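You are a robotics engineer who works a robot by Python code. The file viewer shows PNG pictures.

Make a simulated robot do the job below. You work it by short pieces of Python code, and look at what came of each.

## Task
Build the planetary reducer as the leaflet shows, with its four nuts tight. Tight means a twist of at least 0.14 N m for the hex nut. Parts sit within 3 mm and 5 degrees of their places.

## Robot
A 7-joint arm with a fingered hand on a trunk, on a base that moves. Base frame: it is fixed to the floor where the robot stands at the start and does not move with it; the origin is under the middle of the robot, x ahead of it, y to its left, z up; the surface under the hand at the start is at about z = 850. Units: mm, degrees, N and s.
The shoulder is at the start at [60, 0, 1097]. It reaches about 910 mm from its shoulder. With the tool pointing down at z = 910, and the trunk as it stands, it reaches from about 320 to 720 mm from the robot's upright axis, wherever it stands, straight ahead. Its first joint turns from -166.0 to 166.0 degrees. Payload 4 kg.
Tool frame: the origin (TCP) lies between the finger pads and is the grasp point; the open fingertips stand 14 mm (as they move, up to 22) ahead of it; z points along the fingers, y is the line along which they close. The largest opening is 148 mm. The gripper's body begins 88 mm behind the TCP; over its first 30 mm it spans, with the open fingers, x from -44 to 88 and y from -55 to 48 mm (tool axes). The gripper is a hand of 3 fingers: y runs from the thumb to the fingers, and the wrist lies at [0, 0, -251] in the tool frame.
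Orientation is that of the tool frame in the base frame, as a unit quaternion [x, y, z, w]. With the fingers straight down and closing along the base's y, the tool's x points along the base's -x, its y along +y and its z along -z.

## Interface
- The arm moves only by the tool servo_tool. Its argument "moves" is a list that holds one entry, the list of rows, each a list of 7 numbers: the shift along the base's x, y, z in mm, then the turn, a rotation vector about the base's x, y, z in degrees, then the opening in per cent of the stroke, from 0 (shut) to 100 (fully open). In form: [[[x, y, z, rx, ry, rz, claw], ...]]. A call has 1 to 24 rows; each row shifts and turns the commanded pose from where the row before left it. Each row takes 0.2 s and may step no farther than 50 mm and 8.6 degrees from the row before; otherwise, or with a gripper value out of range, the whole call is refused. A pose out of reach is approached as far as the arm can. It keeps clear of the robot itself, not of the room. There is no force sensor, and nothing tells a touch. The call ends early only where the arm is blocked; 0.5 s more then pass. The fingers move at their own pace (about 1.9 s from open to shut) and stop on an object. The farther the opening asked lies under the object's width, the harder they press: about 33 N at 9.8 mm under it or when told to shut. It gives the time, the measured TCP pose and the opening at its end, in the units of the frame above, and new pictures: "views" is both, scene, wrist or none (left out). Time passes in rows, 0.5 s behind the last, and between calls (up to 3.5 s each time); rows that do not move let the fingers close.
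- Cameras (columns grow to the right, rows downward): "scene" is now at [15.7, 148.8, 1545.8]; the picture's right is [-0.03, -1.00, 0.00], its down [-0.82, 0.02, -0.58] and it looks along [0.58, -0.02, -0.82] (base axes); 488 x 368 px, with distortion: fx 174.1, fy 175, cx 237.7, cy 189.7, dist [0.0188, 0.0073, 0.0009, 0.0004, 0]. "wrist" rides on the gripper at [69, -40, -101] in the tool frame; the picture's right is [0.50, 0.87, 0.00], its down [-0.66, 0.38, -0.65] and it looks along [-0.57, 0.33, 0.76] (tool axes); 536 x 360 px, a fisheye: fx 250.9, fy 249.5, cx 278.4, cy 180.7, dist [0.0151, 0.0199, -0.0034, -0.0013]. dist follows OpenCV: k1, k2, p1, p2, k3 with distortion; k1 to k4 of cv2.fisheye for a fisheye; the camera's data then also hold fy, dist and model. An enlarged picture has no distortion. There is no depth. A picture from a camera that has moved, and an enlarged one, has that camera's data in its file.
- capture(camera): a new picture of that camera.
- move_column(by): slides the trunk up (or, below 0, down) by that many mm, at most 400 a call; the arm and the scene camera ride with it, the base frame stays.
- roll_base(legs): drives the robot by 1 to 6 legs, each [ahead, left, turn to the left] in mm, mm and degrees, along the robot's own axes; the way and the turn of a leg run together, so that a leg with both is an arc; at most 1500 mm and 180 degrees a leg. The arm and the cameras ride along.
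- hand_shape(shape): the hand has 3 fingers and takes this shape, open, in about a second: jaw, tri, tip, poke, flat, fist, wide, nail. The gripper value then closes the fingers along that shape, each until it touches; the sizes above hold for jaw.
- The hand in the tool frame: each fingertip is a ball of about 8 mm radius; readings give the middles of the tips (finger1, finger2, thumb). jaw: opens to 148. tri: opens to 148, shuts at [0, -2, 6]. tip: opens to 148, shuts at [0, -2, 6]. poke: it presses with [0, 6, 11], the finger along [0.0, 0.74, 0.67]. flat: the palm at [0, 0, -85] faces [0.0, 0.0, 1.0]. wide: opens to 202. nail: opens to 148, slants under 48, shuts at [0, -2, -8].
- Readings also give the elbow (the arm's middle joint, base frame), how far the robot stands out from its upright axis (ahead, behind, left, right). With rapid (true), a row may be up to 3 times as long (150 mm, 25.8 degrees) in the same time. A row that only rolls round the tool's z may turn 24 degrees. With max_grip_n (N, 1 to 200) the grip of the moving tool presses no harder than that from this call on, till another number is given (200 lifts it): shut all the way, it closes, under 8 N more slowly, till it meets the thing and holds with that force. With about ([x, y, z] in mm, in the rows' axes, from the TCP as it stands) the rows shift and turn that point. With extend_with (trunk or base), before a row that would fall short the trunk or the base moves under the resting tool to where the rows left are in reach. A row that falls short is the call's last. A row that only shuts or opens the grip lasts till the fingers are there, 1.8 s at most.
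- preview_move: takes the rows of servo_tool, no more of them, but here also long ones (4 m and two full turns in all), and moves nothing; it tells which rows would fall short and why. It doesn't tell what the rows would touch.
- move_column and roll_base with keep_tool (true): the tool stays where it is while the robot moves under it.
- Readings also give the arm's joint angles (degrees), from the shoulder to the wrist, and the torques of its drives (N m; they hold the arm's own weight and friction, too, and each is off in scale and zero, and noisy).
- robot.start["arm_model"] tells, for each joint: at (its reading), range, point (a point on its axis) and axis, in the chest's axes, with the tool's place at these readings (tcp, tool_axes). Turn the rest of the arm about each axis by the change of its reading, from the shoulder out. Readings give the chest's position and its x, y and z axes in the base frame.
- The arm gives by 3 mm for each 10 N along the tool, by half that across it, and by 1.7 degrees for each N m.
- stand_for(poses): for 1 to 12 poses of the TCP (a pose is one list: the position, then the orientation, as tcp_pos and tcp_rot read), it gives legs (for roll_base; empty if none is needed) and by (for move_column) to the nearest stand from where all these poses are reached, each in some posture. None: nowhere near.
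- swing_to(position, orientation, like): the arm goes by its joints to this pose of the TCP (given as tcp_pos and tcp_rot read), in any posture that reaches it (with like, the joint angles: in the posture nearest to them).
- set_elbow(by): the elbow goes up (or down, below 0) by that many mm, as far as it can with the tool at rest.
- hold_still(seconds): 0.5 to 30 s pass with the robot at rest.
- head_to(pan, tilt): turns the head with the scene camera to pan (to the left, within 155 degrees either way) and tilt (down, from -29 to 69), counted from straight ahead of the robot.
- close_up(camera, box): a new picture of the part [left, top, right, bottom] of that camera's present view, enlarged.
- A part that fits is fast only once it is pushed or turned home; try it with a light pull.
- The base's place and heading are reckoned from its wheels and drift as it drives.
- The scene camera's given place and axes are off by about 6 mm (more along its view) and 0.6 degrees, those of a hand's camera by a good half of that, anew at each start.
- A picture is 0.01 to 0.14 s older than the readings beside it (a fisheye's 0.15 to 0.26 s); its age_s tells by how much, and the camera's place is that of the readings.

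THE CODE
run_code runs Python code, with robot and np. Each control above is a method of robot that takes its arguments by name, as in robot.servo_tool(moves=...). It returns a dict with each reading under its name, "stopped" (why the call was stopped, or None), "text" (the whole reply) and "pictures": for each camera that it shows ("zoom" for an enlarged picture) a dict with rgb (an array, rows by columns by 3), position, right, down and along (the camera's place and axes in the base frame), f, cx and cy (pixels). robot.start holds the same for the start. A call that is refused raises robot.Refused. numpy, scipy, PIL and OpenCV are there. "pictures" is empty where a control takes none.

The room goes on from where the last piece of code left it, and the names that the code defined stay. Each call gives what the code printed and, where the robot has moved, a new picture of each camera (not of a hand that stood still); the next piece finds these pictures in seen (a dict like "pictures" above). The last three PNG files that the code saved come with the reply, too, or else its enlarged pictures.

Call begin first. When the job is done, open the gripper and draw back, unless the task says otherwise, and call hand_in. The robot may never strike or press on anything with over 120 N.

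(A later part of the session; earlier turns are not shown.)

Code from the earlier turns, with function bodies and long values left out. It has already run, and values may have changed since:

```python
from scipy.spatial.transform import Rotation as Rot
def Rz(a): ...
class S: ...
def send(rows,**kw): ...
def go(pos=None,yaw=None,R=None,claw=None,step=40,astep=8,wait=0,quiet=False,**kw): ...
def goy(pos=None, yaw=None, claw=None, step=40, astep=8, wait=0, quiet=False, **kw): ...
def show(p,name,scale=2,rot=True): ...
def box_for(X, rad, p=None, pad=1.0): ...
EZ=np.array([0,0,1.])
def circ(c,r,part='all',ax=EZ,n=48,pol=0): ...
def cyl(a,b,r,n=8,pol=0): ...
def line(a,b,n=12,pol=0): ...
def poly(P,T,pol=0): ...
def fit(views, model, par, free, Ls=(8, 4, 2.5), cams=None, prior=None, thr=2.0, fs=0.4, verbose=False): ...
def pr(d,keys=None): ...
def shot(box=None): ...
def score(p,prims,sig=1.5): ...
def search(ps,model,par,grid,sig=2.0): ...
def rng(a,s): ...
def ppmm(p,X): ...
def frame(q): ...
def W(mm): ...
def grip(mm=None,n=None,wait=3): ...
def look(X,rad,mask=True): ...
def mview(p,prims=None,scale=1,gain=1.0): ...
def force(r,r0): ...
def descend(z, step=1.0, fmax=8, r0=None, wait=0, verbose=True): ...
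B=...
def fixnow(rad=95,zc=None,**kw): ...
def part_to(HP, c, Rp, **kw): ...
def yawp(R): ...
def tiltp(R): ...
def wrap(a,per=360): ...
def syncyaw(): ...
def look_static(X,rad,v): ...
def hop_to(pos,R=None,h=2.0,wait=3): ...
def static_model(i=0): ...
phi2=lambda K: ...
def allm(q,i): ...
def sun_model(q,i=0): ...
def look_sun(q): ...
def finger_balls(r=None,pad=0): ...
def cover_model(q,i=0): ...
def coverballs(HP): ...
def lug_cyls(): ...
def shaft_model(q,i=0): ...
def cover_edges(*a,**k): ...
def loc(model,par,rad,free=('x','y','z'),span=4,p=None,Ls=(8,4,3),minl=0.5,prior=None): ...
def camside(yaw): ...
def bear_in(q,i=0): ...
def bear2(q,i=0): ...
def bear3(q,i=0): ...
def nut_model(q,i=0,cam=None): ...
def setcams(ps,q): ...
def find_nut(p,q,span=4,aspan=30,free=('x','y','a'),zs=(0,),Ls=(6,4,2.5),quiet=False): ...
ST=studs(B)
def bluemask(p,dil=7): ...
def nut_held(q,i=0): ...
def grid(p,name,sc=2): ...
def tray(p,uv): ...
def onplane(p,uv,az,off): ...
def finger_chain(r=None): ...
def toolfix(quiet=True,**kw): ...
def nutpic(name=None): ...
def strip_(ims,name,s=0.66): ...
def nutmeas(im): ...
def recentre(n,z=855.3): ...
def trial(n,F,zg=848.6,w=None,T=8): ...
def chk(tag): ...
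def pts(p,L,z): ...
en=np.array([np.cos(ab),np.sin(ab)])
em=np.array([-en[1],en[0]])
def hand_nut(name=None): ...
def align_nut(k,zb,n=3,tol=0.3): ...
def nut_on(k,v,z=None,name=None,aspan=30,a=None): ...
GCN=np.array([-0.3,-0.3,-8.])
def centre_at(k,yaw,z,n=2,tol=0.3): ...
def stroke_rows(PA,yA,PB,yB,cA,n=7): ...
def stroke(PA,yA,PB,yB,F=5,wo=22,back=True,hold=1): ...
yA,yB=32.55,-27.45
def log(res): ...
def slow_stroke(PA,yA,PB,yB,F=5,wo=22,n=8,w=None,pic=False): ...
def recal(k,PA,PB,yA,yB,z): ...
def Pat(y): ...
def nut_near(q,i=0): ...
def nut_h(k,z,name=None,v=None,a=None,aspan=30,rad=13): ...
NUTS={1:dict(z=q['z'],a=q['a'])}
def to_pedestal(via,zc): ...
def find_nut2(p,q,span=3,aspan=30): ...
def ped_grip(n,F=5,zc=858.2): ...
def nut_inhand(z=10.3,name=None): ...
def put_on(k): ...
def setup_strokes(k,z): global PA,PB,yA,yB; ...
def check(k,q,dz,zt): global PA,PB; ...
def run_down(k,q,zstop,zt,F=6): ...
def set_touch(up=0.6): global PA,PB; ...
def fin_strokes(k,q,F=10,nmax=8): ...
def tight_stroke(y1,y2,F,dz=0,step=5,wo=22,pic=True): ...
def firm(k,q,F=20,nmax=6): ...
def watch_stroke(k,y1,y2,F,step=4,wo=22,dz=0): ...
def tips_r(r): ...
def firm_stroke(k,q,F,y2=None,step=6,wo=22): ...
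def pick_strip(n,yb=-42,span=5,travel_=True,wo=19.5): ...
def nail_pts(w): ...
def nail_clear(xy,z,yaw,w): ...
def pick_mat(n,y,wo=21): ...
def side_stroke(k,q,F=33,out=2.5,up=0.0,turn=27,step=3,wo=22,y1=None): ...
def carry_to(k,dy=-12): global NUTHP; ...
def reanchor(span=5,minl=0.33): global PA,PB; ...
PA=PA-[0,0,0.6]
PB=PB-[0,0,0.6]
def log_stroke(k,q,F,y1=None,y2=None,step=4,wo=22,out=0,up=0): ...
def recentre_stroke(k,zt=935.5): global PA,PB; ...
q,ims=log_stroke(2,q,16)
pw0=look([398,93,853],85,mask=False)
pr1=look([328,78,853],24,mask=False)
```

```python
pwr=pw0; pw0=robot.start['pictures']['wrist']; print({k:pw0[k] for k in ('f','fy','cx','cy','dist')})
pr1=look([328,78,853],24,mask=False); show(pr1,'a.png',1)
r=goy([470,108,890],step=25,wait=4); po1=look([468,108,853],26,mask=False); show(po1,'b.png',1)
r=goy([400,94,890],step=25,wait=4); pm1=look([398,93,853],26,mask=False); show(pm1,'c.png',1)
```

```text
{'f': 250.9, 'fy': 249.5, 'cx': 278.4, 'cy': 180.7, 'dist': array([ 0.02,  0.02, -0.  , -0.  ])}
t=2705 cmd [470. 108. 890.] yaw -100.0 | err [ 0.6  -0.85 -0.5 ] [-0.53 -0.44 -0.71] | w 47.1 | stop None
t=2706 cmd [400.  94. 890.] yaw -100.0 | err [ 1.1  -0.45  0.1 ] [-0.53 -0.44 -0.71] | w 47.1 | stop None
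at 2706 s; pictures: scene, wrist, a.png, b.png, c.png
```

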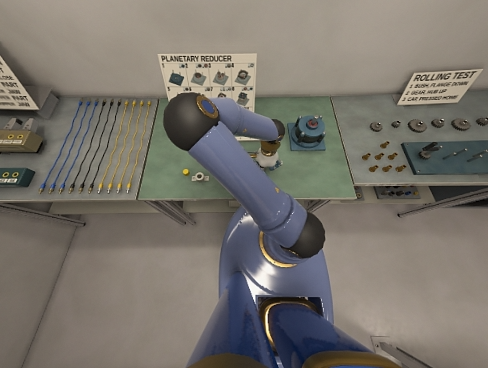

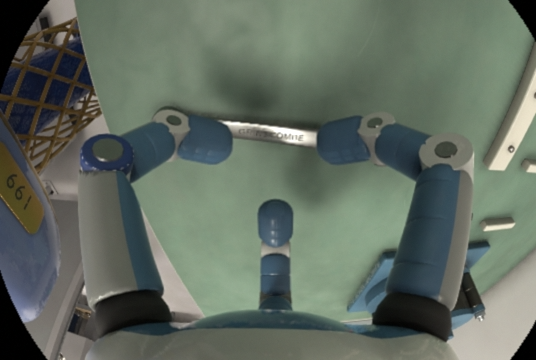

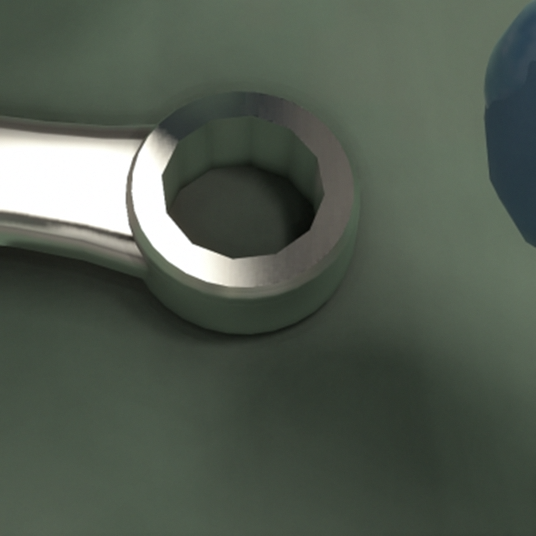

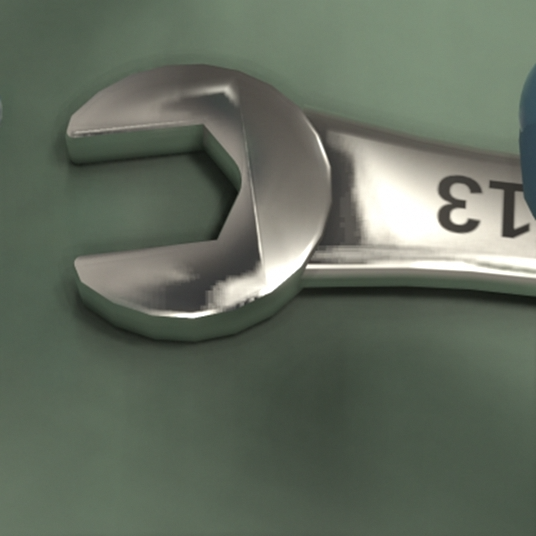

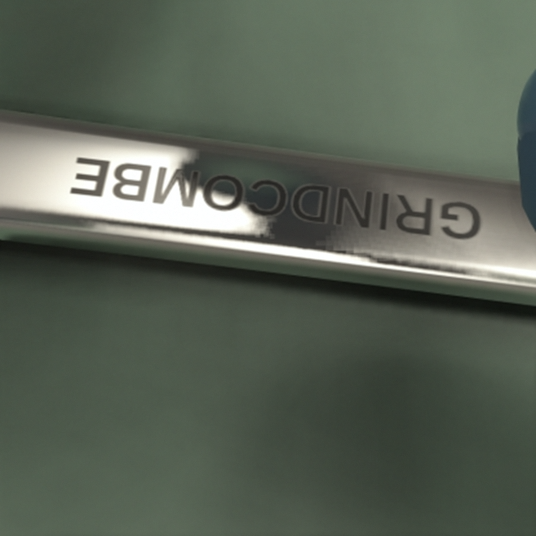

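```python
def hgt(p,ut,ub,zb):
    b=pts(p,[ub],zb)[0]; best=min(np.arange(0,14,0.1),key=lambda h:np.linalg.norm(pts(p,[ut],zb+h)[0][:2]-b[:2])); return best,b
zm=850.4+0.4
print('ring',hgt(pr1,(252,117),(252,165),zm),hgt(pr1,(215,122),(217,168),zm))
print('jaw',hgt(po1,(203,125),(205,150),zm),hgt(po1,(68,136),(72,164),zm),hgt(po1,(190,316),(190,341),zm))
ringv=pts(pr1,[(252,116),(290,128),(317,158),(323,198),(308,233),(275,255),(232,259),(193,244),(167,214),(162,176),(179,143),(213,121)],zm+8.5); c=ringv.mean(0); print(c,np.linalg.norm(ringv-c,axis=1).round(2),np.degrees(np.arctan2(*(ringv-c)[:,1::-1].T)).round(1))
print('ring outer',np.linalg.norm(pts(pr1,[(245,92),(356,195),(245,288),(128,190)],zm+8.3)-c,axis=1))
J=pts(po1,[(67,135),(203,125),(241,178),(219,240),(75,258),(205,64),(190,316),(331,190)],zm+5.3); print(J.round(2))
for z in (3,4,5,6): print(z,pts(pm1,[(0,109),(520,183),(0,240),(535,305)],zm+z)[:,:2].round(1).tolist())
```

```text
ring (np.float64(8.8), array([332.05,  69.86, 850.8 ])) (np.float64(8.5), array([335.15,  71.34, 850.8 ]))
jaw (np.float64(5.0), array([478.18,  99.44, 850.8 ])) (np.float64(5.6000000000000005), array([490.84, 105.86, 850.8 ])) (np.float64(5.5), array([471.94, 120.14, 850.8 ]))
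[330.89  76.98 859.3 ] [7.48 7.63 7.52 7.36 7.43 7.39 7.35 7.38 7.44 7.42 7.33 7.34] [ -78.3 -107.  -137.4 -169.7  160.3  131.3  101.2   71.9   42.4   12.   -17.9  -49.3]
ring outer [10.2  10.33  9.93 10.44]
[[491.04 105.63 856.1 ]
 [478.22  99.69 856.1 ]
 [472.37 104.27 856.1 ]
 [472.05 111.56 856.1 ]
 [484.6  118.18 856.1 ]
 [480.73  92.45 856.1 ]
 [471.86 120.01 856.1 ]
 [463.37 102.47 856.1 ]]
3 [[429.8, 88.8], [375.7, 78.8], [423.1, 102.9], [371.2, 91.6]]
4 [[429.4, 89.4], [375.7, 79.4], [422.7, 103.3], [371.3, 92.1]]
5 [[429.0, 89.9], [375.7, 80.0], [422.4, 103.8], [371.3, 92.6]]
6 [[428.6, 90.5], [375.7, 80.7], [422.1, 104.2], [371.3, 93.2]]
at 2706 s; pictures: none, as the robot has not moved
```

```python
WD=dict(g=6.7,th=5.4)
def wr_head(q,i=0):
    # frame: origin = seated nut centre on the head's top face, x along the jaw
    c,R=frame(q); P=lambda x,y,z=0:c+R@[x,y,z]; g=WD['g']; cam=S.wcam; d=R.T@(cam-c); out=[]
    for s in (1,-1):
        out.append(line(P(-3.5,s*g),P(8.8,s*g),n=14)); out.append(line(P(-4.9,s*(g-1)),P(-7.1,s*0.9),n=7))
        if s*(d[1]-s*g)<-15: out.append(line(P(2,s*g,-WD['th']),P(8.8,s*g,-WD['th']),n=8))
    a0=np.degrees(np.arctan2(d[1],d[0]))
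    t=np.radians(np.r_[np.linspace(38,135,16),np.linspace(-165,-38,20)]); E=np.c_[np.cos(t),np.sin(t),0*t]; T=np.c_[-np.sin(t),np.cos(t),0*t]
    out.append(poly(c+(np.array([WD.get('cx',-2.6),0,-0.1])+WD.get('R',14.2)*E)@R.T,T@R.T))
    return out
S.wcam=np.asarray(po1['position'],float); q0=dict(x=479.1,y=107.6,z=856.1,a=26.3,tx=0,ty=0)
def wm(q,i=0):
    WD.update({k:q[k] for k in ('g','cx','R','th') if k in q}); return wr_head(q)
qw,_,info=fit([po1],wm,dict(q0,g=6.7,cx=-2.6,R=14.2,th=5.4),['x','y','a','g','cx','R','th'],Ls=(10,6,3)); pr(qw); print(info['inl'],info['mad']); wm(qw)
show(mview(po1,wr_head(qw)),'a.png',1)
WHOME=dict(head=np.array([qw['x'],qw['y']]),ring=np.array([330.9,77.0]),a=qw['a'])
hc=WHOME['head']+WD['cx']*np.array([np.cos(np.radians(qw['a'])),np.sin(np.radians(qw['a']))]); d=hc-WHOME['ring']; wa=np.degrees(np.arctan2(d[1],d[0])); u=d/np.linalg.norm(d); print(hc,wa,np.linalg.norm(d))
gp=hc-70*u; gxy=gp+4.3*np.array([-u[1],u[0]]); print(gp)
goy([*gxy,890],yaw=wa,claw=W(42),quiet=True); goy([*gxy,856],step=12,wait=3,quiet=True); r0=S.last
p=look([*gp,853],40,mask=False); show(p,'b.png',1)
hit=descend(847,0.9,2.5,r0=r0,wait=2); zg=S.pos[2]
grip(None,6,wait=5); p=shot(box_for(S.pos+[0,0,5],45)); ims=[np.asarray(p['rgb'])[::-1,::-1]]
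r=go(S.pos+[0,0,6],step=3,wait=3); print(r['fingertips']); p=shot(box_for(S.pos+[0,0,5],45)); ims.append(np.asarray(p['rgb'])[::-1,::-1])
r=send([[0]*7]*15); print(r['gripper_width'],r['fingertips']); p=shot(box_for(S.pos+[0,0,5],45)); ims.append(np.asarray(p['rgb'])[::-1,::-1]); strip_([i.astype(np.uint8) for i in ims],'c.png',0.9)
```

```text
{'x': 478.91, 'y': 107.32, 'z': 856.1, 'a': 26.57, 'tx': 0.0, 'ty': 0.0, 'g': 7.01, 'cx': -1.73, 'R': 14.55, 'th': 6.47}
[0.7558139534883721] [0.3996420985126814]
[477.36 106.55] 11.405411217777225 149.41236157994953
[408.74  92.7 ]
   z 855.1 err [-0.99  0.43  0.3 ] F [-0.2  0.1  0.7] w 40.2
   z 854.2 err [0.11 0.73 1.8 ] F [-0.2 -0.1  0.1] w 40.2
   z 853.3 err [ 0.41  0.63 -0.6 ] F [-0.1  0.1  0.4] w 40.2
   z 852.4 err [ 0.01 -0.17  0.5 ] F [-0.3  0.1  1.4] w 40.2
   z 851.5 err [2.01 0.83 1.  ] F [-0.   0.1  0.6] w 40.2
   z 850.6 err [1.81 0.23 1.1 ] F [-0.1  0.1  0.8] w 40.2
   z 849.7 err [2.21 0.83 0.8 ] F [-0.1  0.   2.4] w 40.3
   z 848.8 err [2.11 0.93 1.4 ] F [-0.2  0.   3.8] w 41.9
  grip w 14.0 [[8.8, 6.2, -8.4], [-9.2, 5.8, -8.2], [-0.4, -20.6, -8.7]] stop None
t=2720 cmd [407.89  96.92 854.8 ] yaw 11.4 | err [ 1.01 -0.77 -1.5 ] [ 0.55  0.28 -0.62] | w 8.7 | stop None
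[[7.1, 4.0, -7.5], [-7.7, 5.5, -7.7], [0.0, -19.7, -7.2]]
8.7 [[7.1, 4.0, -7.5], [-7.4, 3.9, -8.1], [0.0, -19.7, -7.2]]
at 2723 s; pictures: scene, wrist, a.png, b.png, c.png
```

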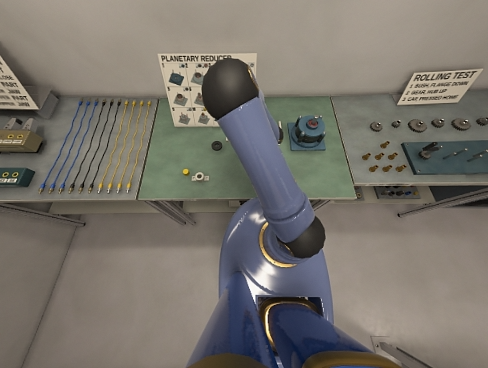

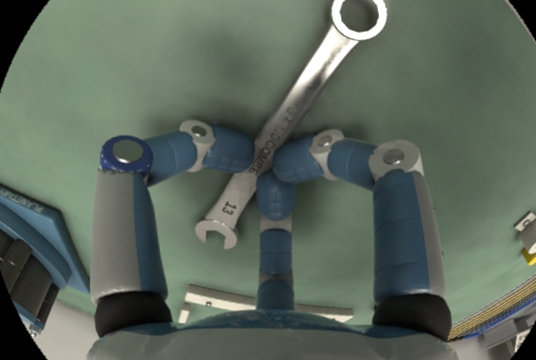

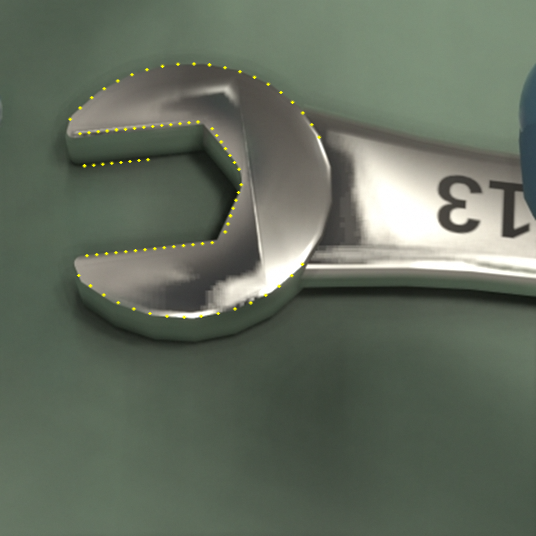

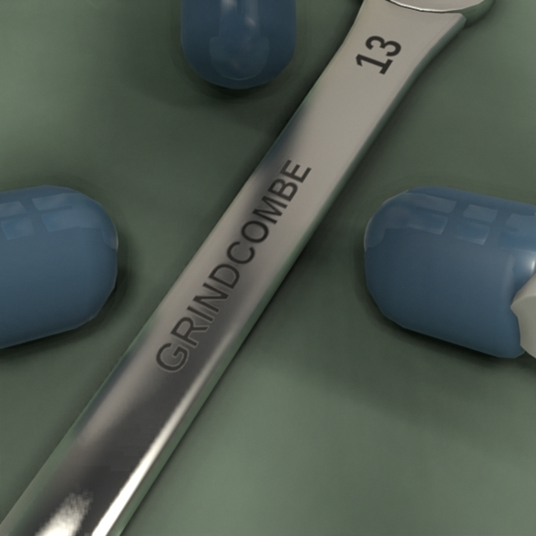

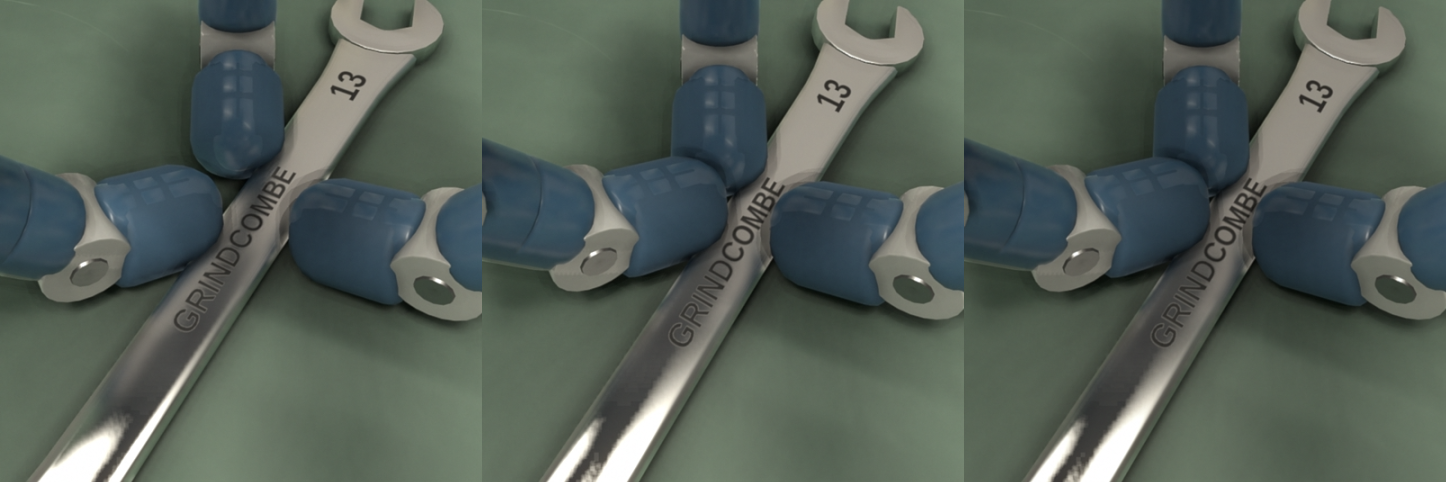

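```python
WD.update(g=6.95,cx=-1.73,R=14.55,th=5.6)
ah=np.radians(WHOME['a']); Rw=Rz(WHOME['a']); RINGL=Rw.T@np.array([*(WHOME['ring']-WHOME['head']),0])+[0,0,1.6]
def wr_ring(q,i=0):
    c,R=frame(q); C=c+R@RINGL; return [circ(C,7.33,n=24,ax=R[:,2]),circ(C-0.2*R[:,2],10.25,(70,290),n=24,ax=R[:,2])]
def wr_both(q,i): 
    return wr_head(q) if i==0 else wr_ring(q)
def wpose(HP):
    c=S.pos+S.R@HP[0]; R=S.R@HP[1]; a=yawp(R); t=Rot.from_matrix(R@Rz(-a)).as_rotvec(degrees=True); return dict(x=c[0],y=c[1],z=c[2],a=a,tx=t[0],ty=t[1])
def wfit(HP,span=3,zs=2,name=None,quiet=False):
    q=wpose(HP); c,R=frame(q); p0=look(c,21); S.wcam=np.asarray(p0['position'],float); p1=look(c+R@RINGL,17)
    q1=search(p0,wr_head,q,dict(x=rng(span,span/6),y=rng(span,span/6),z=rng(zs,zs/2)),2.5); q1,_,_=fit([p0],wr_head,q1,['x','y','a'],Ls=(8,5))
    c1,R1=frame(q1); rm=lambda s,i=0:[circ([s['x'],s['y'],s['z']],7.33,n=24),circ([s['x'],s['y'],s['z']-0.2],10.25,(70,290),n=24)]
    C=c1+R1@RINGL; s=search(p1,rm,dict(x=C[0],y=C[1],z=C[2]),dict(x=rng(4,0.5),y=rng(4,0.5),z=rng(4,1)),3.); s,_,_=fit([p1],rm,s,['x','y','z'],Ls=(10,6,3))
    d=np.array([s['x'],s['y'],s['z']])-c1; dl=R1@RINGL; ax=np.cross(dl,d); Rn=Rot.from_rotvec(ax/np.linalg.norm(dl)/np.linalg.norm(d)).as_matrix()@R1; a=yawp(Rn); t=Rot.from_matrix(Rn@Rz(-a)).as_rotvec(degrees=True)
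    q2,_,info=fit([p0,p1],wr_both,dict(q1,a=a,tx=t[0],ty=t[1]),['x','y','z','a','tx','ty'],Ls=(7,4,3)); c,R=frame(q2); HP=(S.R.T@(c-S.pos),S.R.T@R)
    h=R@RINGL; h/=np.linalg.norm(h); roll=np.degrees(np.arcsin(np.cross(R[:,2],h)[2]))
    if not quiet: print('  wrench: head in tool',np.round(HP[0],2),'jaw-yaw %.1f'%wrap(q2['a']-S.yaw),'ring up %.1f deg'%np.degrees(np.arcsin(-(R[:,2]@[*h[:2],0]))),'roll %.1f'%roll,'inl',np.round(info['inl'],2),'w',S.last['gripper_width'])
    S.wq=q2; S.wim=[mview(p0,wr_head(q2))[::-1,::-1],mview(p1,wr_ring(q2))[::-1,::-1]]
    if name: strip_(S.wim,name,0.8)
    return HP
c=np.array([*WHOME['head'],S.pos[2]+6.5])+[*(-3.5*np.array([-u[1],u[0]])),0]
WHP=(S.R.T@(c-S.pos),S.R.T@Rz(WHOME['a']))
WHP=wfit(WHP,span=6,name='a.png')
goy(S.pos+[0,-25,0],yaw=S.yaw-15,step=10,astep=5,wait=3,quiet=True); WHP=wfit(WHP,name='b.png')
```

```text
Traceback (most recent call last):
  File "code222", line 24, in <module>
    WHP=wfit(WHP,span=6,name='a.png')
  File "code222", line 16, in wfit
    q2,_,info=fit([p0,p1],wr_both,dict(q1,a=a,tx=t[0],ty=t[1]),['x','y','z','a','tx','ty'],Ls=(7,4,3)); c,R=frame(q2); HP=(S.R.T@(c-S.pos),S.R.T@R)
              ~~~^^^^^^^^^^^^^^^^^^^^^^^^^^^^^^^^^^^^^^^^^^^^^^^^^^^^^^^^^^^^^^^^^^^^^^^^^^^^^^^^^^^^^
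ValueError: operands could not be broadcast together with shapes (86,2) (78,2)
at 2723 s; pictures: 3535_zoom.png, 3536_zoom.png
```

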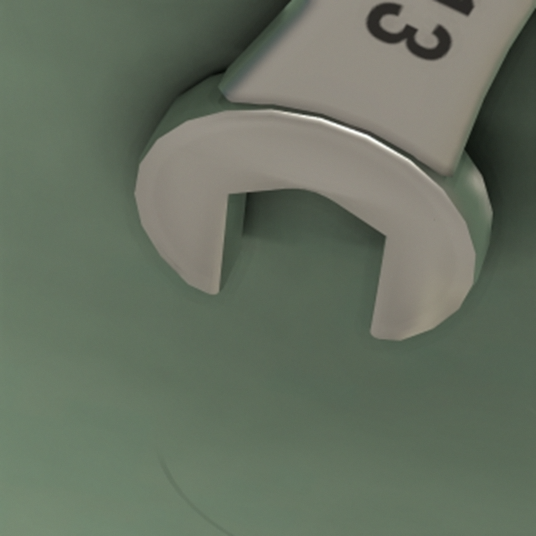

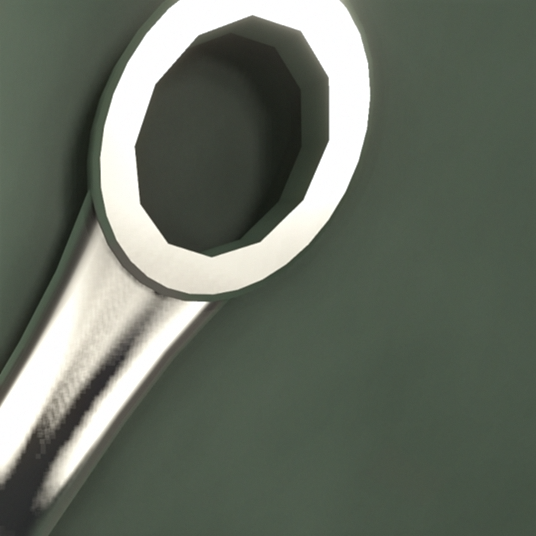

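```python
def wr_head(q,i=0):
    c,R=frame(q); P=lambda x,y,z=0:c+R@[x,y,z]; g=WD['g']; out=[]
    for s in (1,-1):
        out.append(line(P(-3.5,s*g),P(8.8,s*g),n=14)); out.append(line(P(-4.7,s*(g-1)),P(-6.7,s*1.6),n=7))
    t=np.radians(np.r_[np.linspace(38,100,14),np.linspace(-100,-38,14),np.linspace(150,215,14)]); E=np.c_[np.cos(t),np.sin(t),0*t]; T=np.c_[-np.sin(t),np.cos(t),0*t]
    out.append(poly(c+(np.array([WD['cx'],0,-0.1])+WD['R']*E)@R.T,T@R.T))
    return out
c=np.array([*WHOME['head'],S.pos[2]+5])+[*(-3.5*np.array([-u[1],u[0]])),0]
WHP=(S.R.T@(c-S.pos),S.R.T@Rz(WHOME['a']))
WHP=wfit(WHP,span=6,zs=4); WHP=wfit(WHP,name='a.png'); pr(S.wq); print(S.pos)
```

```text
wrench: head in tool [-74.56  -5.37  -1.05] jaw-yaw 16.5 ring up 1.0 deg roll -3.3 inl [0.45 0.19] w 8.7
  wrench: head in tool [-74.5   -5.4   -1.04] jaw-yaw 16.7 ring up 1.2 deg roll -3.0 inl [0.46 0.15] w 8.7
{'x': 481.99, 'y': 106.36, 'z': 855.84, 'a': 28.1, 'tx': 2.67, 'ty': 1.87}
[407.89  96.92 854.8 ]
at 2723 s; pictures: a.png
```

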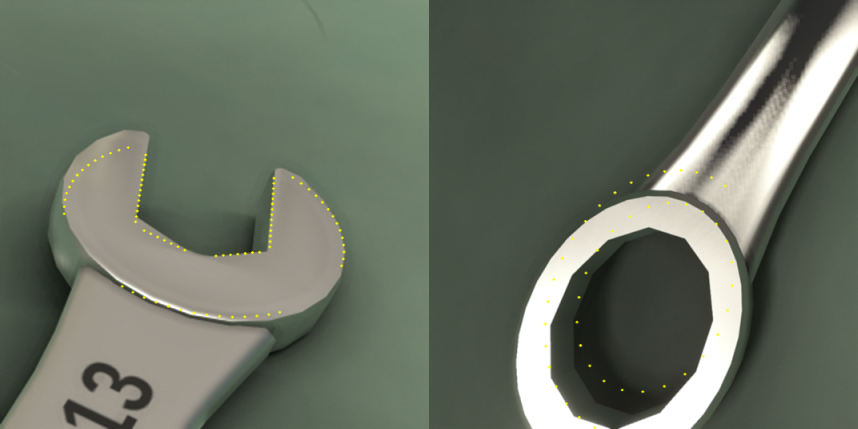

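```python
def ray_search(p,model,q,dzs,span,free,Ls=(7,4,3)):
    cam=np.asarray(p['position'],float); c=np.array([q['x'],q['y'],q['z']]); k=ppmm(p,c); st=span/8
    q=search(p,model,q,dict(x=rng(span,st),y=rng(span,st)),round(max(2.,st*k*0.7),1)); c=np.array([q['x'],q['y'],q['z']]); d=(c-cam)/(c-cam)[2]; res=[]
    for dz in dzs:
        c1=c+d*dz; q1=search(p,model,dict(q,x=c1[0],y=c1[1],z=c1[2]),dict(x=rng(1.5,0.375),y=rng(1.5,0.375)),2.0); res.append((score(p,model(q1),2.0),q1))
    res.sort(key=lambda x:-x[0]); out=[]
    for s,q1 in res[:2]: q2,_,info=fit([p],model,q1,list(free),Ls=Ls); out.append((info['inl'][0],q2))
    return max(out,key=lambda x:x[0])
def ringm(s,i=0): return [circ([s['x'],s['y'],s['z']],7.33,n=36),circ([s['x'],s['y'],s['z']-0.2],10.2,n=36)]
def wfit(HP,span=3,zs=4,name=None,quiet=False):
    q=wpose(HP); c,R=frame(q); p0=look(c,21); C=c+R@RINGL; p1=look(C,17)
    i0,q1=ray_search(p0,wr_head,q,rng(zs,2),span,('x','y','z','a'))
    i1,s=ray_search(p1,ringm,dict(x=C[0],y=C[1],z=C[2]),rng(zs,2),span+2,('x','y','z'))
    c1,R1=frame(q1); d=np.array([s['x'],s['y'],s['z']])-c1; dl=R1@RINGL; ax=np.cross(dl,d); Rn=Rot.from_rotvec(ax/np.linalg.norm(dl)/np.linalg.norm(d)).as_matrix()@R1; a=yawp(Rn); t=Rot.from_matrix(Rn@Rz(-a)).as_rotvec(degrees=True)
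    if not quiet: print('   head z %.1f inl %.2f; ring z %.1f inl %.2f; length %.1f of %.1f'%(q1['z']-S.pos[2],i0,s['z']-S.pos[2],i1,np.linalg.norm(d),np.linalg.norm(dl)))
    cam=np.asarray(p0['position'],float); f=np.linalg.norm(dl)/np.linalg.norm(d); c1=cam+(c1-cam)*f
    q2,_,info=fit([p0,p1],wr_both,dict(x=c1[0],y=c1[1],z=c1[2],a=a,tx=t[0],ty=t[1]),['x','y','z','a','tx','ty'],Ls=(7,4,3)); c,R=frame(q2); HP=(S.R.T@(c-S.pos),S.R.T@R)
    h=R@RINGL; h[2]=0; h/=np.linalg.norm(h); n=R[:,2]
    if not quiet: print('  wrench: head in tool',np.round(HP[0],2),'jaw-yaw %.1f'%wrap(q2['a']-S.yaw),'ring up %.1f deg'%np.degrees(np.arcsin(-(n@h))),'roll %.1f'%np.degrees(np.arcsin(n@np.cross(EZ,h))),'inl',np.round(info['inl'],2),'w',S.last['gripper_width'])
    S.wq=q2; S.wim=[mview(p0,wr_head(q2))[::-1,::-1],mview(p1,wr_ring(q2))[::-1,::-1]]
    if name: strip_(S.wim,name,0.8)
    return HP
def wr_ring(q,i=0):
    c,R=frame(q); C=c+R@RINGL; return [circ(C,7.33,n=36,ax=R[:,2]),circ(C-0.2*R[:,2],10.2,n=36,ax=R[:,2])]
c=np.array([*WHOME['head'],S.pos[2]+5])+[*(-3.5*np.array([-u[1],u[0]])),0]
WHP=(S.R.T@(c-S.pos),S.R.T@Rz(WHOME['a']))
WHP=wfit(WHP,span=7,zs=8); WHP=wfit(WHP,name='a.png')
```

```text
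head z -0.3 inl 0.52; ring z 8.0 inl 0.36; length 155.4 of 151.1
  wrench: head in tool [-71.69  -6.06  -3.71] jaw-yaw 16.3 ring up 0.3 deg roll 7.8 inl [0.58 0.68] w 8.7
   head z 3.7 inl 0.63; ring z 8.0 inl 0.38; length 151.0 of 151.1
  wrench: head in tool [-71.7   -6.06  -3.72] jaw-yaw 16.3 ring up 0.3 deg roll 8.0 inl [0.6  0.67] w 8.7
at 2723 s; pictures: a.png
```

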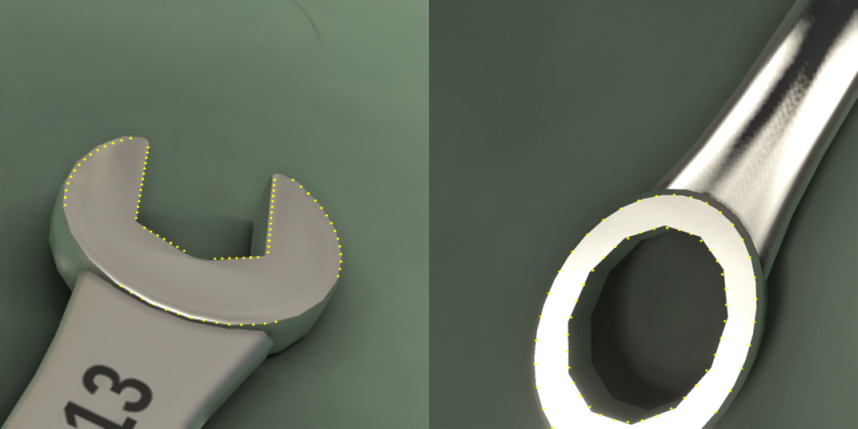

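```python
r=go(S.pos+[0,0,4],step=2,wait=4); print(r['fingertips']); WHP=wfit(WHP,name='a.png')
```

```text
t=2724 cmd [407.89  96.92 858.8 ] yaw 11.4 | err [1.51 1.33 0.2 ] [ 0.66  0.3  -0.62] | w 8.0 | stop None
[[7.1, 4.0, -7.5], [-7.4, 3.9, -8.1], [0.0, -19.7, -7.2]]
   head z 1.1 inl 0.45; ring z 8.4 inl 0.33; length 153.7 of 151.1
  wrench: head in tool [-71.7   -6.2   -3.33] jaw-yaw 16.5 ring up 0.4 deg roll 11.1 inl [0.57 0.67] w 8.0
at 2724 s; pictures: scene, wrist, a.png
```

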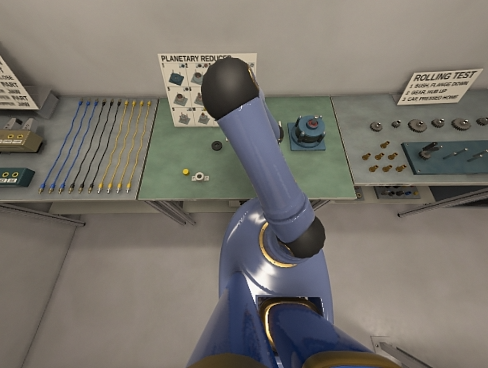

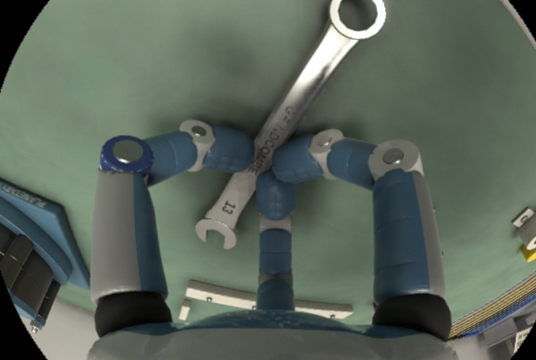

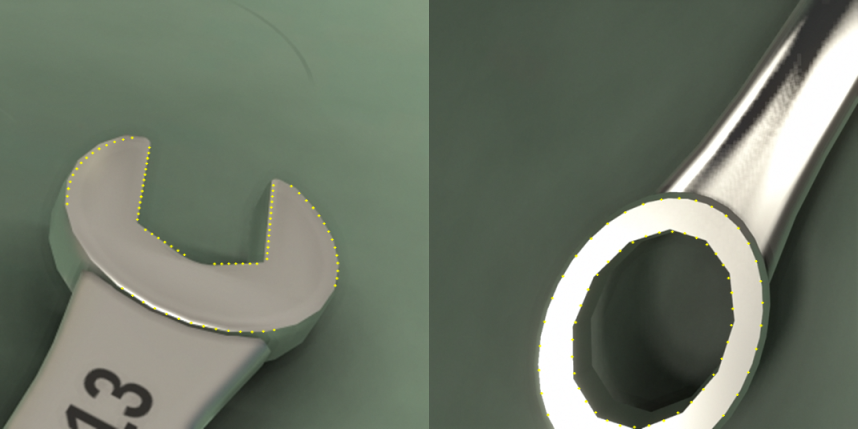

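```python
go([S.pos[0],S.pos[1],851.5],step=2.5,wait=2,quiet=True); grip(42); go([S.pos[0],S.pos[1],858],step=4,wait=3,quiet=True)
def wfit_rest(c,a,span=5,zs=2,pitch=0,name=None):
    R=Rz(a)@Rot.from_euler('y',-pitch,degrees=True).as_matrix(); HP=wfit((S.R.T@(np.array(c)-S.pos),S.R.T@R),span=span,zs=zs,name=name); c,R=frame(S.wq); ring=c+R@RINGL; hc=c+R@[WD['cx'],0,0]
    d=(hc-ring); d[2]=hc[2]-(ring[2]-1.6); d/=np.linalg.norm(d); print('   head',np.round(c,1),'ring',np.round(ring,1),'dir %.1f'%np.degrees(np.arctan2(d[1],d[0]))); return c,R,hc,d
c,R,hc,d=wfit_rest([480,105.5,856],27.5)
wa=np.degrees(np.arctan2(d[1],d[0])); u=d[:2]/np.linalg.norm(d[:2]); gp=hc[:2]-70*u; gxy=gp+7.0*np.array([-u[1],u[0]])
goy([*gxy,854],yaw=wa,claw=W(36),step=4,wait=3,quiet=True); r0=S.last
hit=descend(847,0.8,2.0,r0=r0,wait=2,verbose=False); zg=S.pos[2]; print(zg,force(S.last,r0))
grip(None,3.5,wait=8); r=go(S.pos+[0,0,5],step=2.5,wait=3,quiet=True); print(r['fingertips'])
WHP=wfit((S.R.T@(c+[0,0,4]-S.pos),S.R.T@R),name='a.png')
```

```text
grip w 40.5 [[24.4, 14.5, -8.6], [-24.5, 13.4, -7.7], [0.2, -28.3, -8.6]] stop None
   head z -3.5 inl 0.50; ring z 0.3 inl 0.74; length 152.2 of 151.1
  wrench: head in tool [-72.56  -4.96   2.71] jaw-yaw 16.4 ring up 0.5 deg roll -0.3 inl [0.58 0.72] w 40.5
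   head [480.  106.4 855.3] ring [332.7  72.8 858.3] dir 12.7
847.6000000000004 [-0.11  0.53  6.82]
  grip w 11.0 [[6.4, 5.7, -7.8], [-6.6, 4.4, -7.7], [-0.4, -19.6, -8.1]] stop None
[[6.4, 5.7, -7.8], [-6.5, 3.9, -8.9], [-0.4, -19.6, -8.1]]
   head z 5.3 inl 0.45; ring z 7.0 inl 0.69; length 149.2 of 151.1
  wrench: head in tool [-70.72  -6.76  -3.93] jaw-yaw 15.4 ring up 0.5 deg roll 0.3 inl [0.51 0.72] w 9.4
at 2739 s; pictures: scene, wrist, a.png
```

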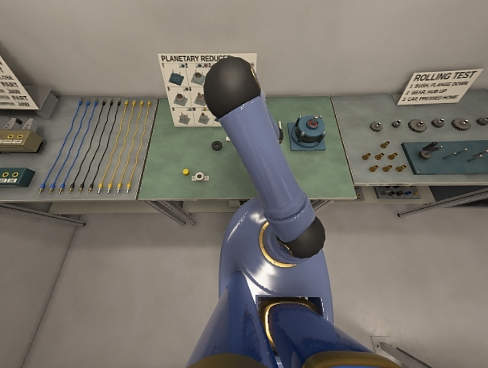

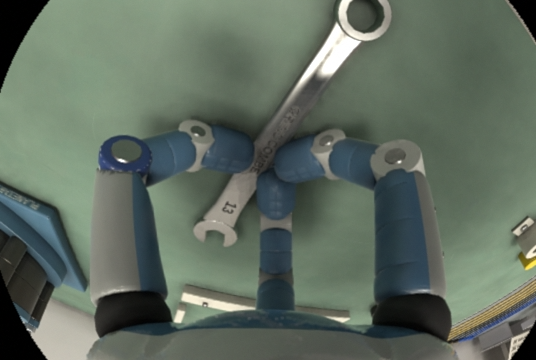

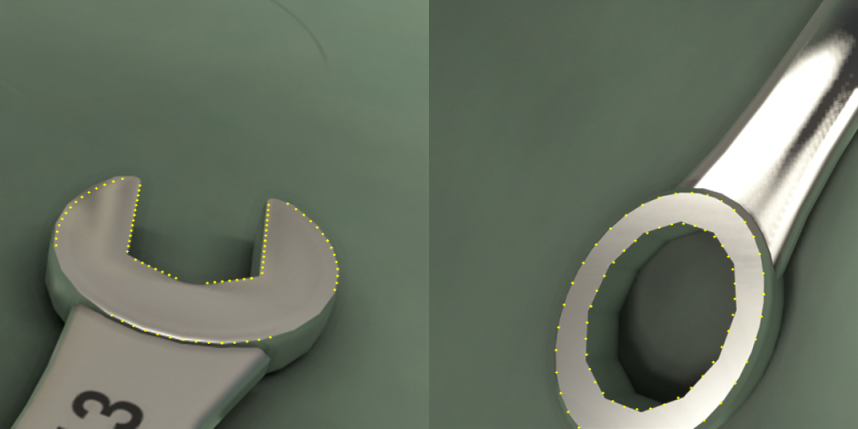

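```python
go([S.pos[0],S.pos[1],868.5],step=5,quiet=True); print(S.last['gripper_width'])
ht=607*en-2*em; hcur=(S.pos+S.R@WHP[0])[:2]; r=go(S.pos+[*(ht-hcur),0],step=16,wait=1,quiet=True); print(r['gripper_width'],r['fingertips'])
assert r['gripper_width']>6
r0=S.last; r=go([S.pos[0],S.pos[1],858.5],step=2.5,wait=2,quiet=True); print(np.round(force(r,r0),1),r['gripper_width'])
grip(40); go(S.pos+[0,0,8],step=4,wait=3,quiet=True)
c,R,hc,d=wfit_rest([*ht,867.5],S.yaw+15.4,span=6,zs=4,pitch=4.5,name='a.png')
```

```text
9.4
9.4 [[6.4, 5.7, -7.8], [-6.5, 3.9, -8.9], [-0.4, -19.6, -8.1]]
[ 0.1 -0.7  2. ] 9.3
  grip w 39.8 [[24.4, 14.5, -8.0], [-24.2, 14.6, -8.2], [0.7, -27.5, -8.3]] stop None
   head z -0.1 inl 0.54; ring z -7.6 inl 0.51; length 153.4 of 151.1
  wrench: head in tool [-70.01  -6.68  -1.61] jaw-yaw 15.5 ring up -3.8 deg roll -0.1 inl [0.54 0.65] w 39.9
   head [579.1 179.5 868.1] ring [432.2 145.1 859.8] dir 13.0
at 2745 s; pictures: scene, wrist, a.png
```

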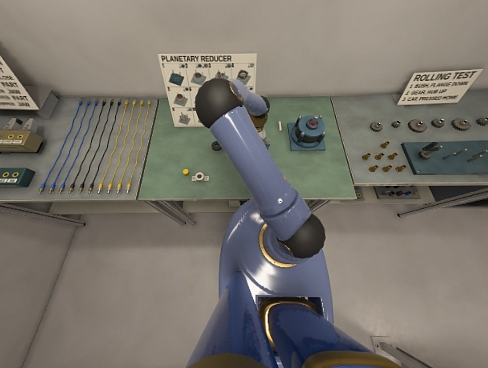

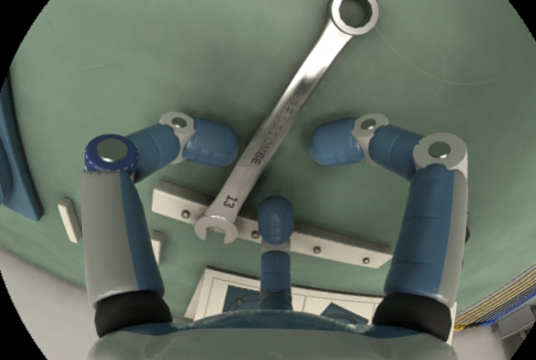

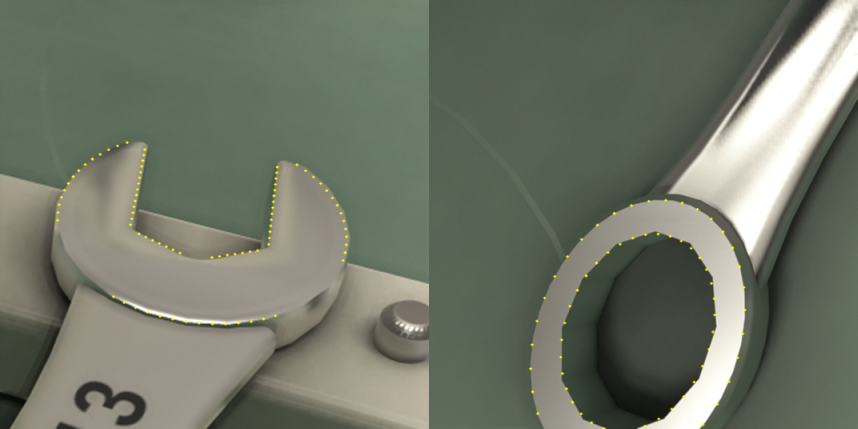

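```python
wa=np.degrees(np.arctan2(d[1],d[0])); u=d[:2]/np.linalg.norm(d[:2]); g3=hc-[0,0,2.7]-70*d; gxy=g3[:2]+7.0*np.array([-u[1],u[0]]); print(g3)
goy([*gxy,860],yaw=wa,claw=W(36),step=4,quiet=True); r0=goy([*gxy,g3[2]-8.3-0.4],step=3,wait=3)
grip(None,6,wait=6); r=grip(None,12,wait=3); print(np.round(force(r,r0),1))
HP0=(S.R.T@(c-S.pos),S.R.T@R); WHP=wfit(HP0)
r=go(S.pos+[0,0,12],step=3,wait=3,quiet=True); WHP=wfit(WHP,name='a.png'); print(r['fingertips'])
p=shot(box_for(S.pos+[0,0,8],28)); show(p,'b.png',1)
goy(S.pos+[-30,-40,8],yaw=S.yaw-25,step=15,astep=6,wait=15,quiet=True); WHP=wfit(WHP)
```

```text
[509.54 162.96 860.7 ]
t=2748 cmd [507.96 169.78 852.  ] yaw 13.0 | err [ 1.24 -0.23  1.4 ] [ 0.48 -0.18 -0.29] | w 35.5 | stop None
  grip w 9.7 [[5.8, 4.3, -7.8], [-6.5, 4.0, -8.2], [0.5, -20.5, -7.9]] stop None
  grip w 9.0 [[4.7, 4.0, -8.3], [-5.6, 3.3, -7.6], [0.0, -19.9, -7.2]] stop None
[-0.2 -0.1 -0.2]
   head z 17.0 inl 0.55; ring z 8.3 inl 0.44; length 149.5 of 151.1
  wrench: head in tool [-72.25  -7.17 -16.37] jaw-yaw 15.5 ring up -3.8 deg roll 2.9 inl [0.61 0.75] w 9.0
   head z 17.9 inl 0.64; ring z 8.0 inl 0.42; length 149.4 of 151.1
  wrench: head in tool [-72.2   -6.91 -16.75] jaw-yaw 15.6 ring up -4.1 deg roll 3.5 inl [0.54 0.74] w 9.0
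[[4.7, 4.0, -8.3], [-5.6, 3.3, -7.6], [0.0, -19.9, -7.2]]
   head z 16.6 inl 0.56; ring z 7.7 inl 0.49; length 151.2 of 151.1
  wrench: head in tool [-72.19  -6.8  -16.75] jaw-yaw 15.7 ring up -4.3 deg roll 3.2 inl [0.58 0.75] w 8.7
at 2757 s; pictures: scene, wrist, a.png, b.png
```

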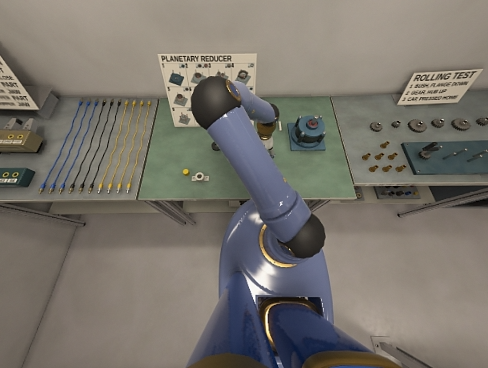

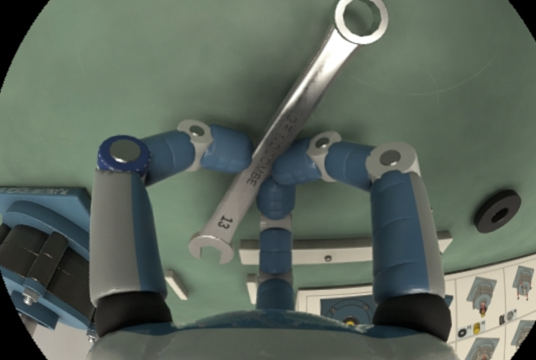

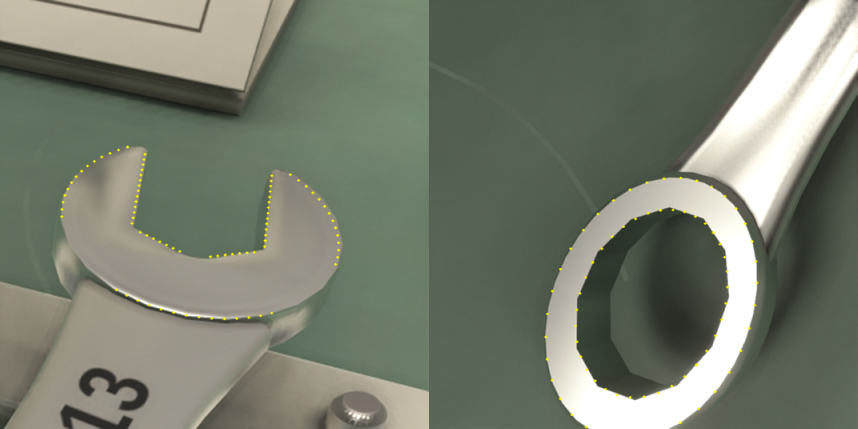

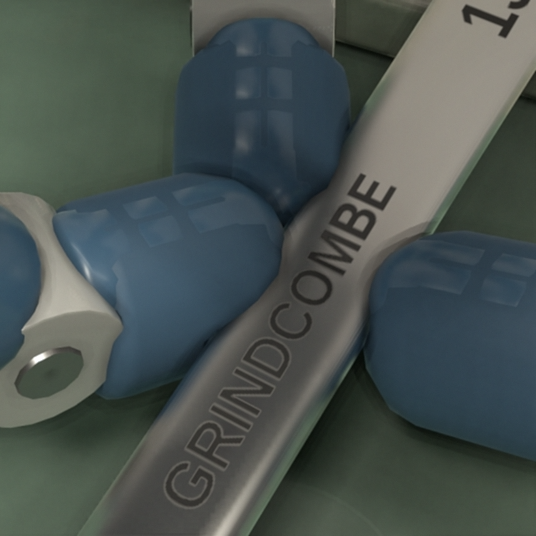

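```python
def wballs():
    c,R=WHP; out=[[*(c+R@[-1.7,0,-2.7]),16]]
    for s in np.linspace(0.08,1,22): out.append([*(c+R@(RINGL*s+[0,0,-2.7])),9 if s<0.95 else 12])
    return np.array(out)
def dirv(a): return np.array([np.cos(np.radians(a)),np.sin(np.radians(a)),0])
def head_to_(c,j,**kw):
    r=part_to(WHP,np.asarray(c,float)+S.wc,Rz(j+S.wj),quiet=True,**kw); syncyaw(); return r
def see_head(k,name=None,z=942.2):
    global WHP
    WHP=wfit(WHP,span=1.5,zs=2); S.heldballs=wballs()
    v=fixnow(quiet=True,zc=910,span=4); t,Rt=v['tool']; c=t+Rt@WHP[0]; R=Rt@WHP[1]
    p=look_static([*((ST[k]+c[:2])/2),943],24,v); p['mask']=None
    tipm=lambda q,i=0:[circ([q['x'],q['y'],B['zt']],B['rt'],n=30),cyl([q['x'],q['y'],B['zt']-1.3],[q['x'],q['y'],B['zt']-4],3.9,n=6)]
    s=search(p,tipm,dict(x=ST[k][0],y=ST[k][1]),dict(x=rng(2,0.25),y=rng(2,0.25)),1.5); s,_,inf=fit([p],tipm,s,['x','y'],Ls=(4,2.5))
    j=yawp(R); e=c[:2]-[s['x'],s['y']]; u=dirv(j)[:2]; w=dirv(j+90)[:2]
    print('  camfix inl %.2f tool-cmd'%v['q_'][0],np.round(t-S.pos,1),'| tip off',np.round([s['x']-ST[k][0],s['y']-ST[k][1]],2),'inl %.2f | head along %.2f lat %.2f z %.2f jaw %.1f tilt'%(inf['inl'][0],e@u,e@w,c[2],j),np.round(tiltp(R),1))
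    q=dict(x=s['x'],y=s['y'],z=z,a=NUTS[k]['a']); setcams([p],q); hq=dict(x=c[0],y=c[1],z=c[2],a=j,tx=tiltp(R)[0],ty=tiltp(R)[1])
    S.im=mview(p,wr_head(hq)+tipm(s)+nut_model(q)[:-1],gain=1.3)[::-1,::-1]; S.raw=np.clip(np.asarray(p['rgb'])*1.3,0,255).astype(np.uint8)[::-1,::-1]; S.ph=p; S.tip=s
    if name: strip_([S.im,S.raw],name,1)
    return e@u,e@w,c[2],j
S.wc=np.zeros(3); S.wj=0.; k=1; J0=NUTS[1]['a']; print(NUTS)
go([S.pos[0],S.pos[1],945],step=15,quiet=True)
head_to_([*(ST[1]-60*dirv(J0)[:2]),965],J0,step=18,astep=6)
head_to_([*(ST[1]-21*dirv(J0)[:2]),952],J0,step=10,wait=4); print(S.last['joint angles'],S.yaw)
see_head(1,'a.png'); show(mview(S.v if False else fixnow(quiet=True,zc=910),static_model()),'b.png',1)
```

```text
{1: {'z': np.float64(941.7497335460986), 'a': np.float64(43.087356384758145)}, 3: {'z': np.float64(942.2352991798105), 'a': np.float64(-140.6324350579907)}, 0: {'z': np.float64(942.4472183341302), 'a': np.float64(-49.03280109321708)}, 2: {'z': 942.2, 'a': np.float64(-17.304754864825465)}}
[-19.8, 44.4, -52.7, 111.2, 40.5, 48.2, -153.2] 27.427766517100903
   head z 10.1 inl 0.15; ring z 15.5 inl 0.56; length 152.7 of 151.1
  wrench: head in tool [-72.62  -8.23 -16.22] jaw-yaw 17.3 ring up 0.9 deg roll 0.3 inl [0.15 0.6 ] w 7.9
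  camfix inl 0.20 tool-cmd [ 1.4 -0.2 -0.4] | tip off [ 0.34 -0.14] inl 0.90 | head along -20.70 lat -2.66 z 951.12 jaw 44.1 tilt [0.1 1.1]
at 2763 s; pictures: scene, wrist, a.png, b.png
```

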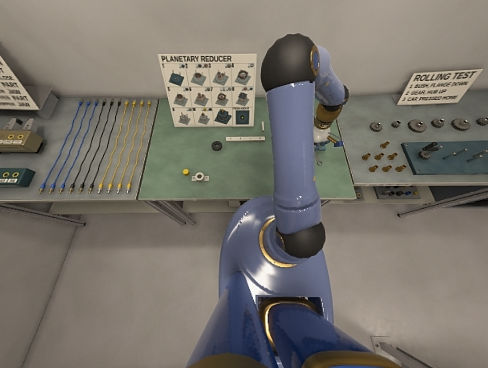

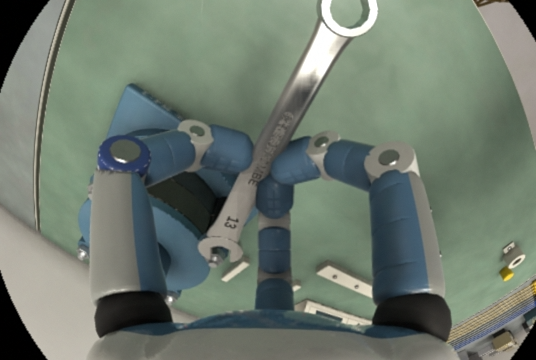

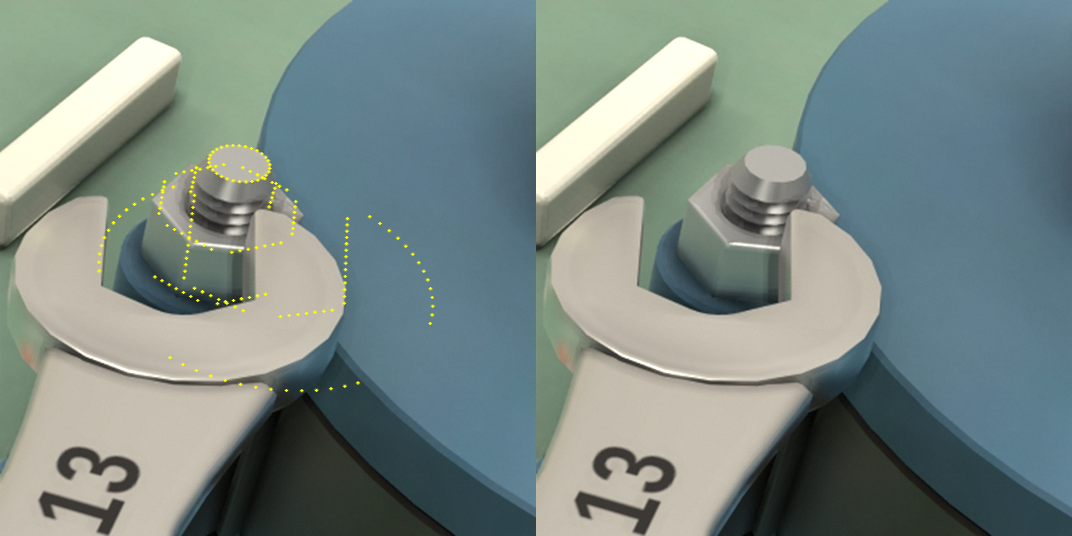

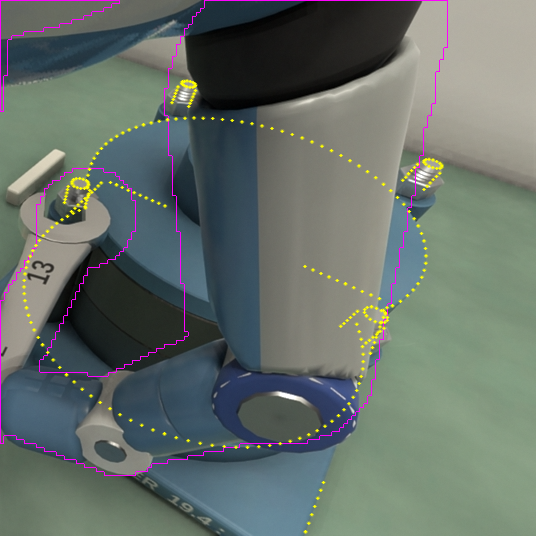

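```python
def wturn(HP,deg):
    g=np.array([0,-7.,-8.3]); Q=Rot.from_rotvec([0,0,-deg],degrees=True).as_matrix(); return (g+Q@(HP[0]-g),Q@HP[1])
def wfind(HP,angs=(0,),name=None,quiet=False):
    if len(angs)>1:
        q=wpose(HP); c,R=frame(q); p=look(c,30,mask=False); sc=[]
        for a in angs:
            q1=wpose(wturn(HP,a)); q2=search(p,wr_head,q1,dict(z=rng(3,1.5)),3.); sc.append(score(p,wr_head(q2),3.))
        HP=wturn(HP,angs[int(np.argmax(sc))]); print('   pivot',angs[int(np.argmax(sc))])
    return wfit(HP,span=2,zs=2,name=name,quiet=quiet)
HPg=(np.array([-72.19,-6.8,-16.75]),None)
WHP=wfind(wturn(WHP,-1.5),angs=rng(10,0.5),name='a.png')
send([[0]*7]*15); WHP=wfind(WHP); print(S.last['fingertips'])
p=shot(box_for(S.pos+[0,0,8],28)); show(p,'b.png',1)
```

```text
pivot 7.5
   head z 8.0 inl 0.52; ring z 15.1 inl 0.18; length 151.0 of 151.1
  wrench: head in tool [-73.22  -0.38 -13.51] jaw-yaw 21.1 ring up 1.6 deg roll -1.8 inl [0.48 0.15] w 7.9
   head z 8.2 inl 0.50; ring z 15.4 inl 0.53; length 151.9 of 151.1
  wrench: head in tool [-72.24  -0.48 -14.05] jaw-yaw 20.3 ring up 2.1 deg roll -1.9 inl [0.56 0.56] w 7.9
[[5.1, 2.9, -7.0], [-6.4, 3.2, -7.0], [0.0, -19.9, -7.2]]
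at 2766 s; pictures: scene, wrist, a.png, b.png
```

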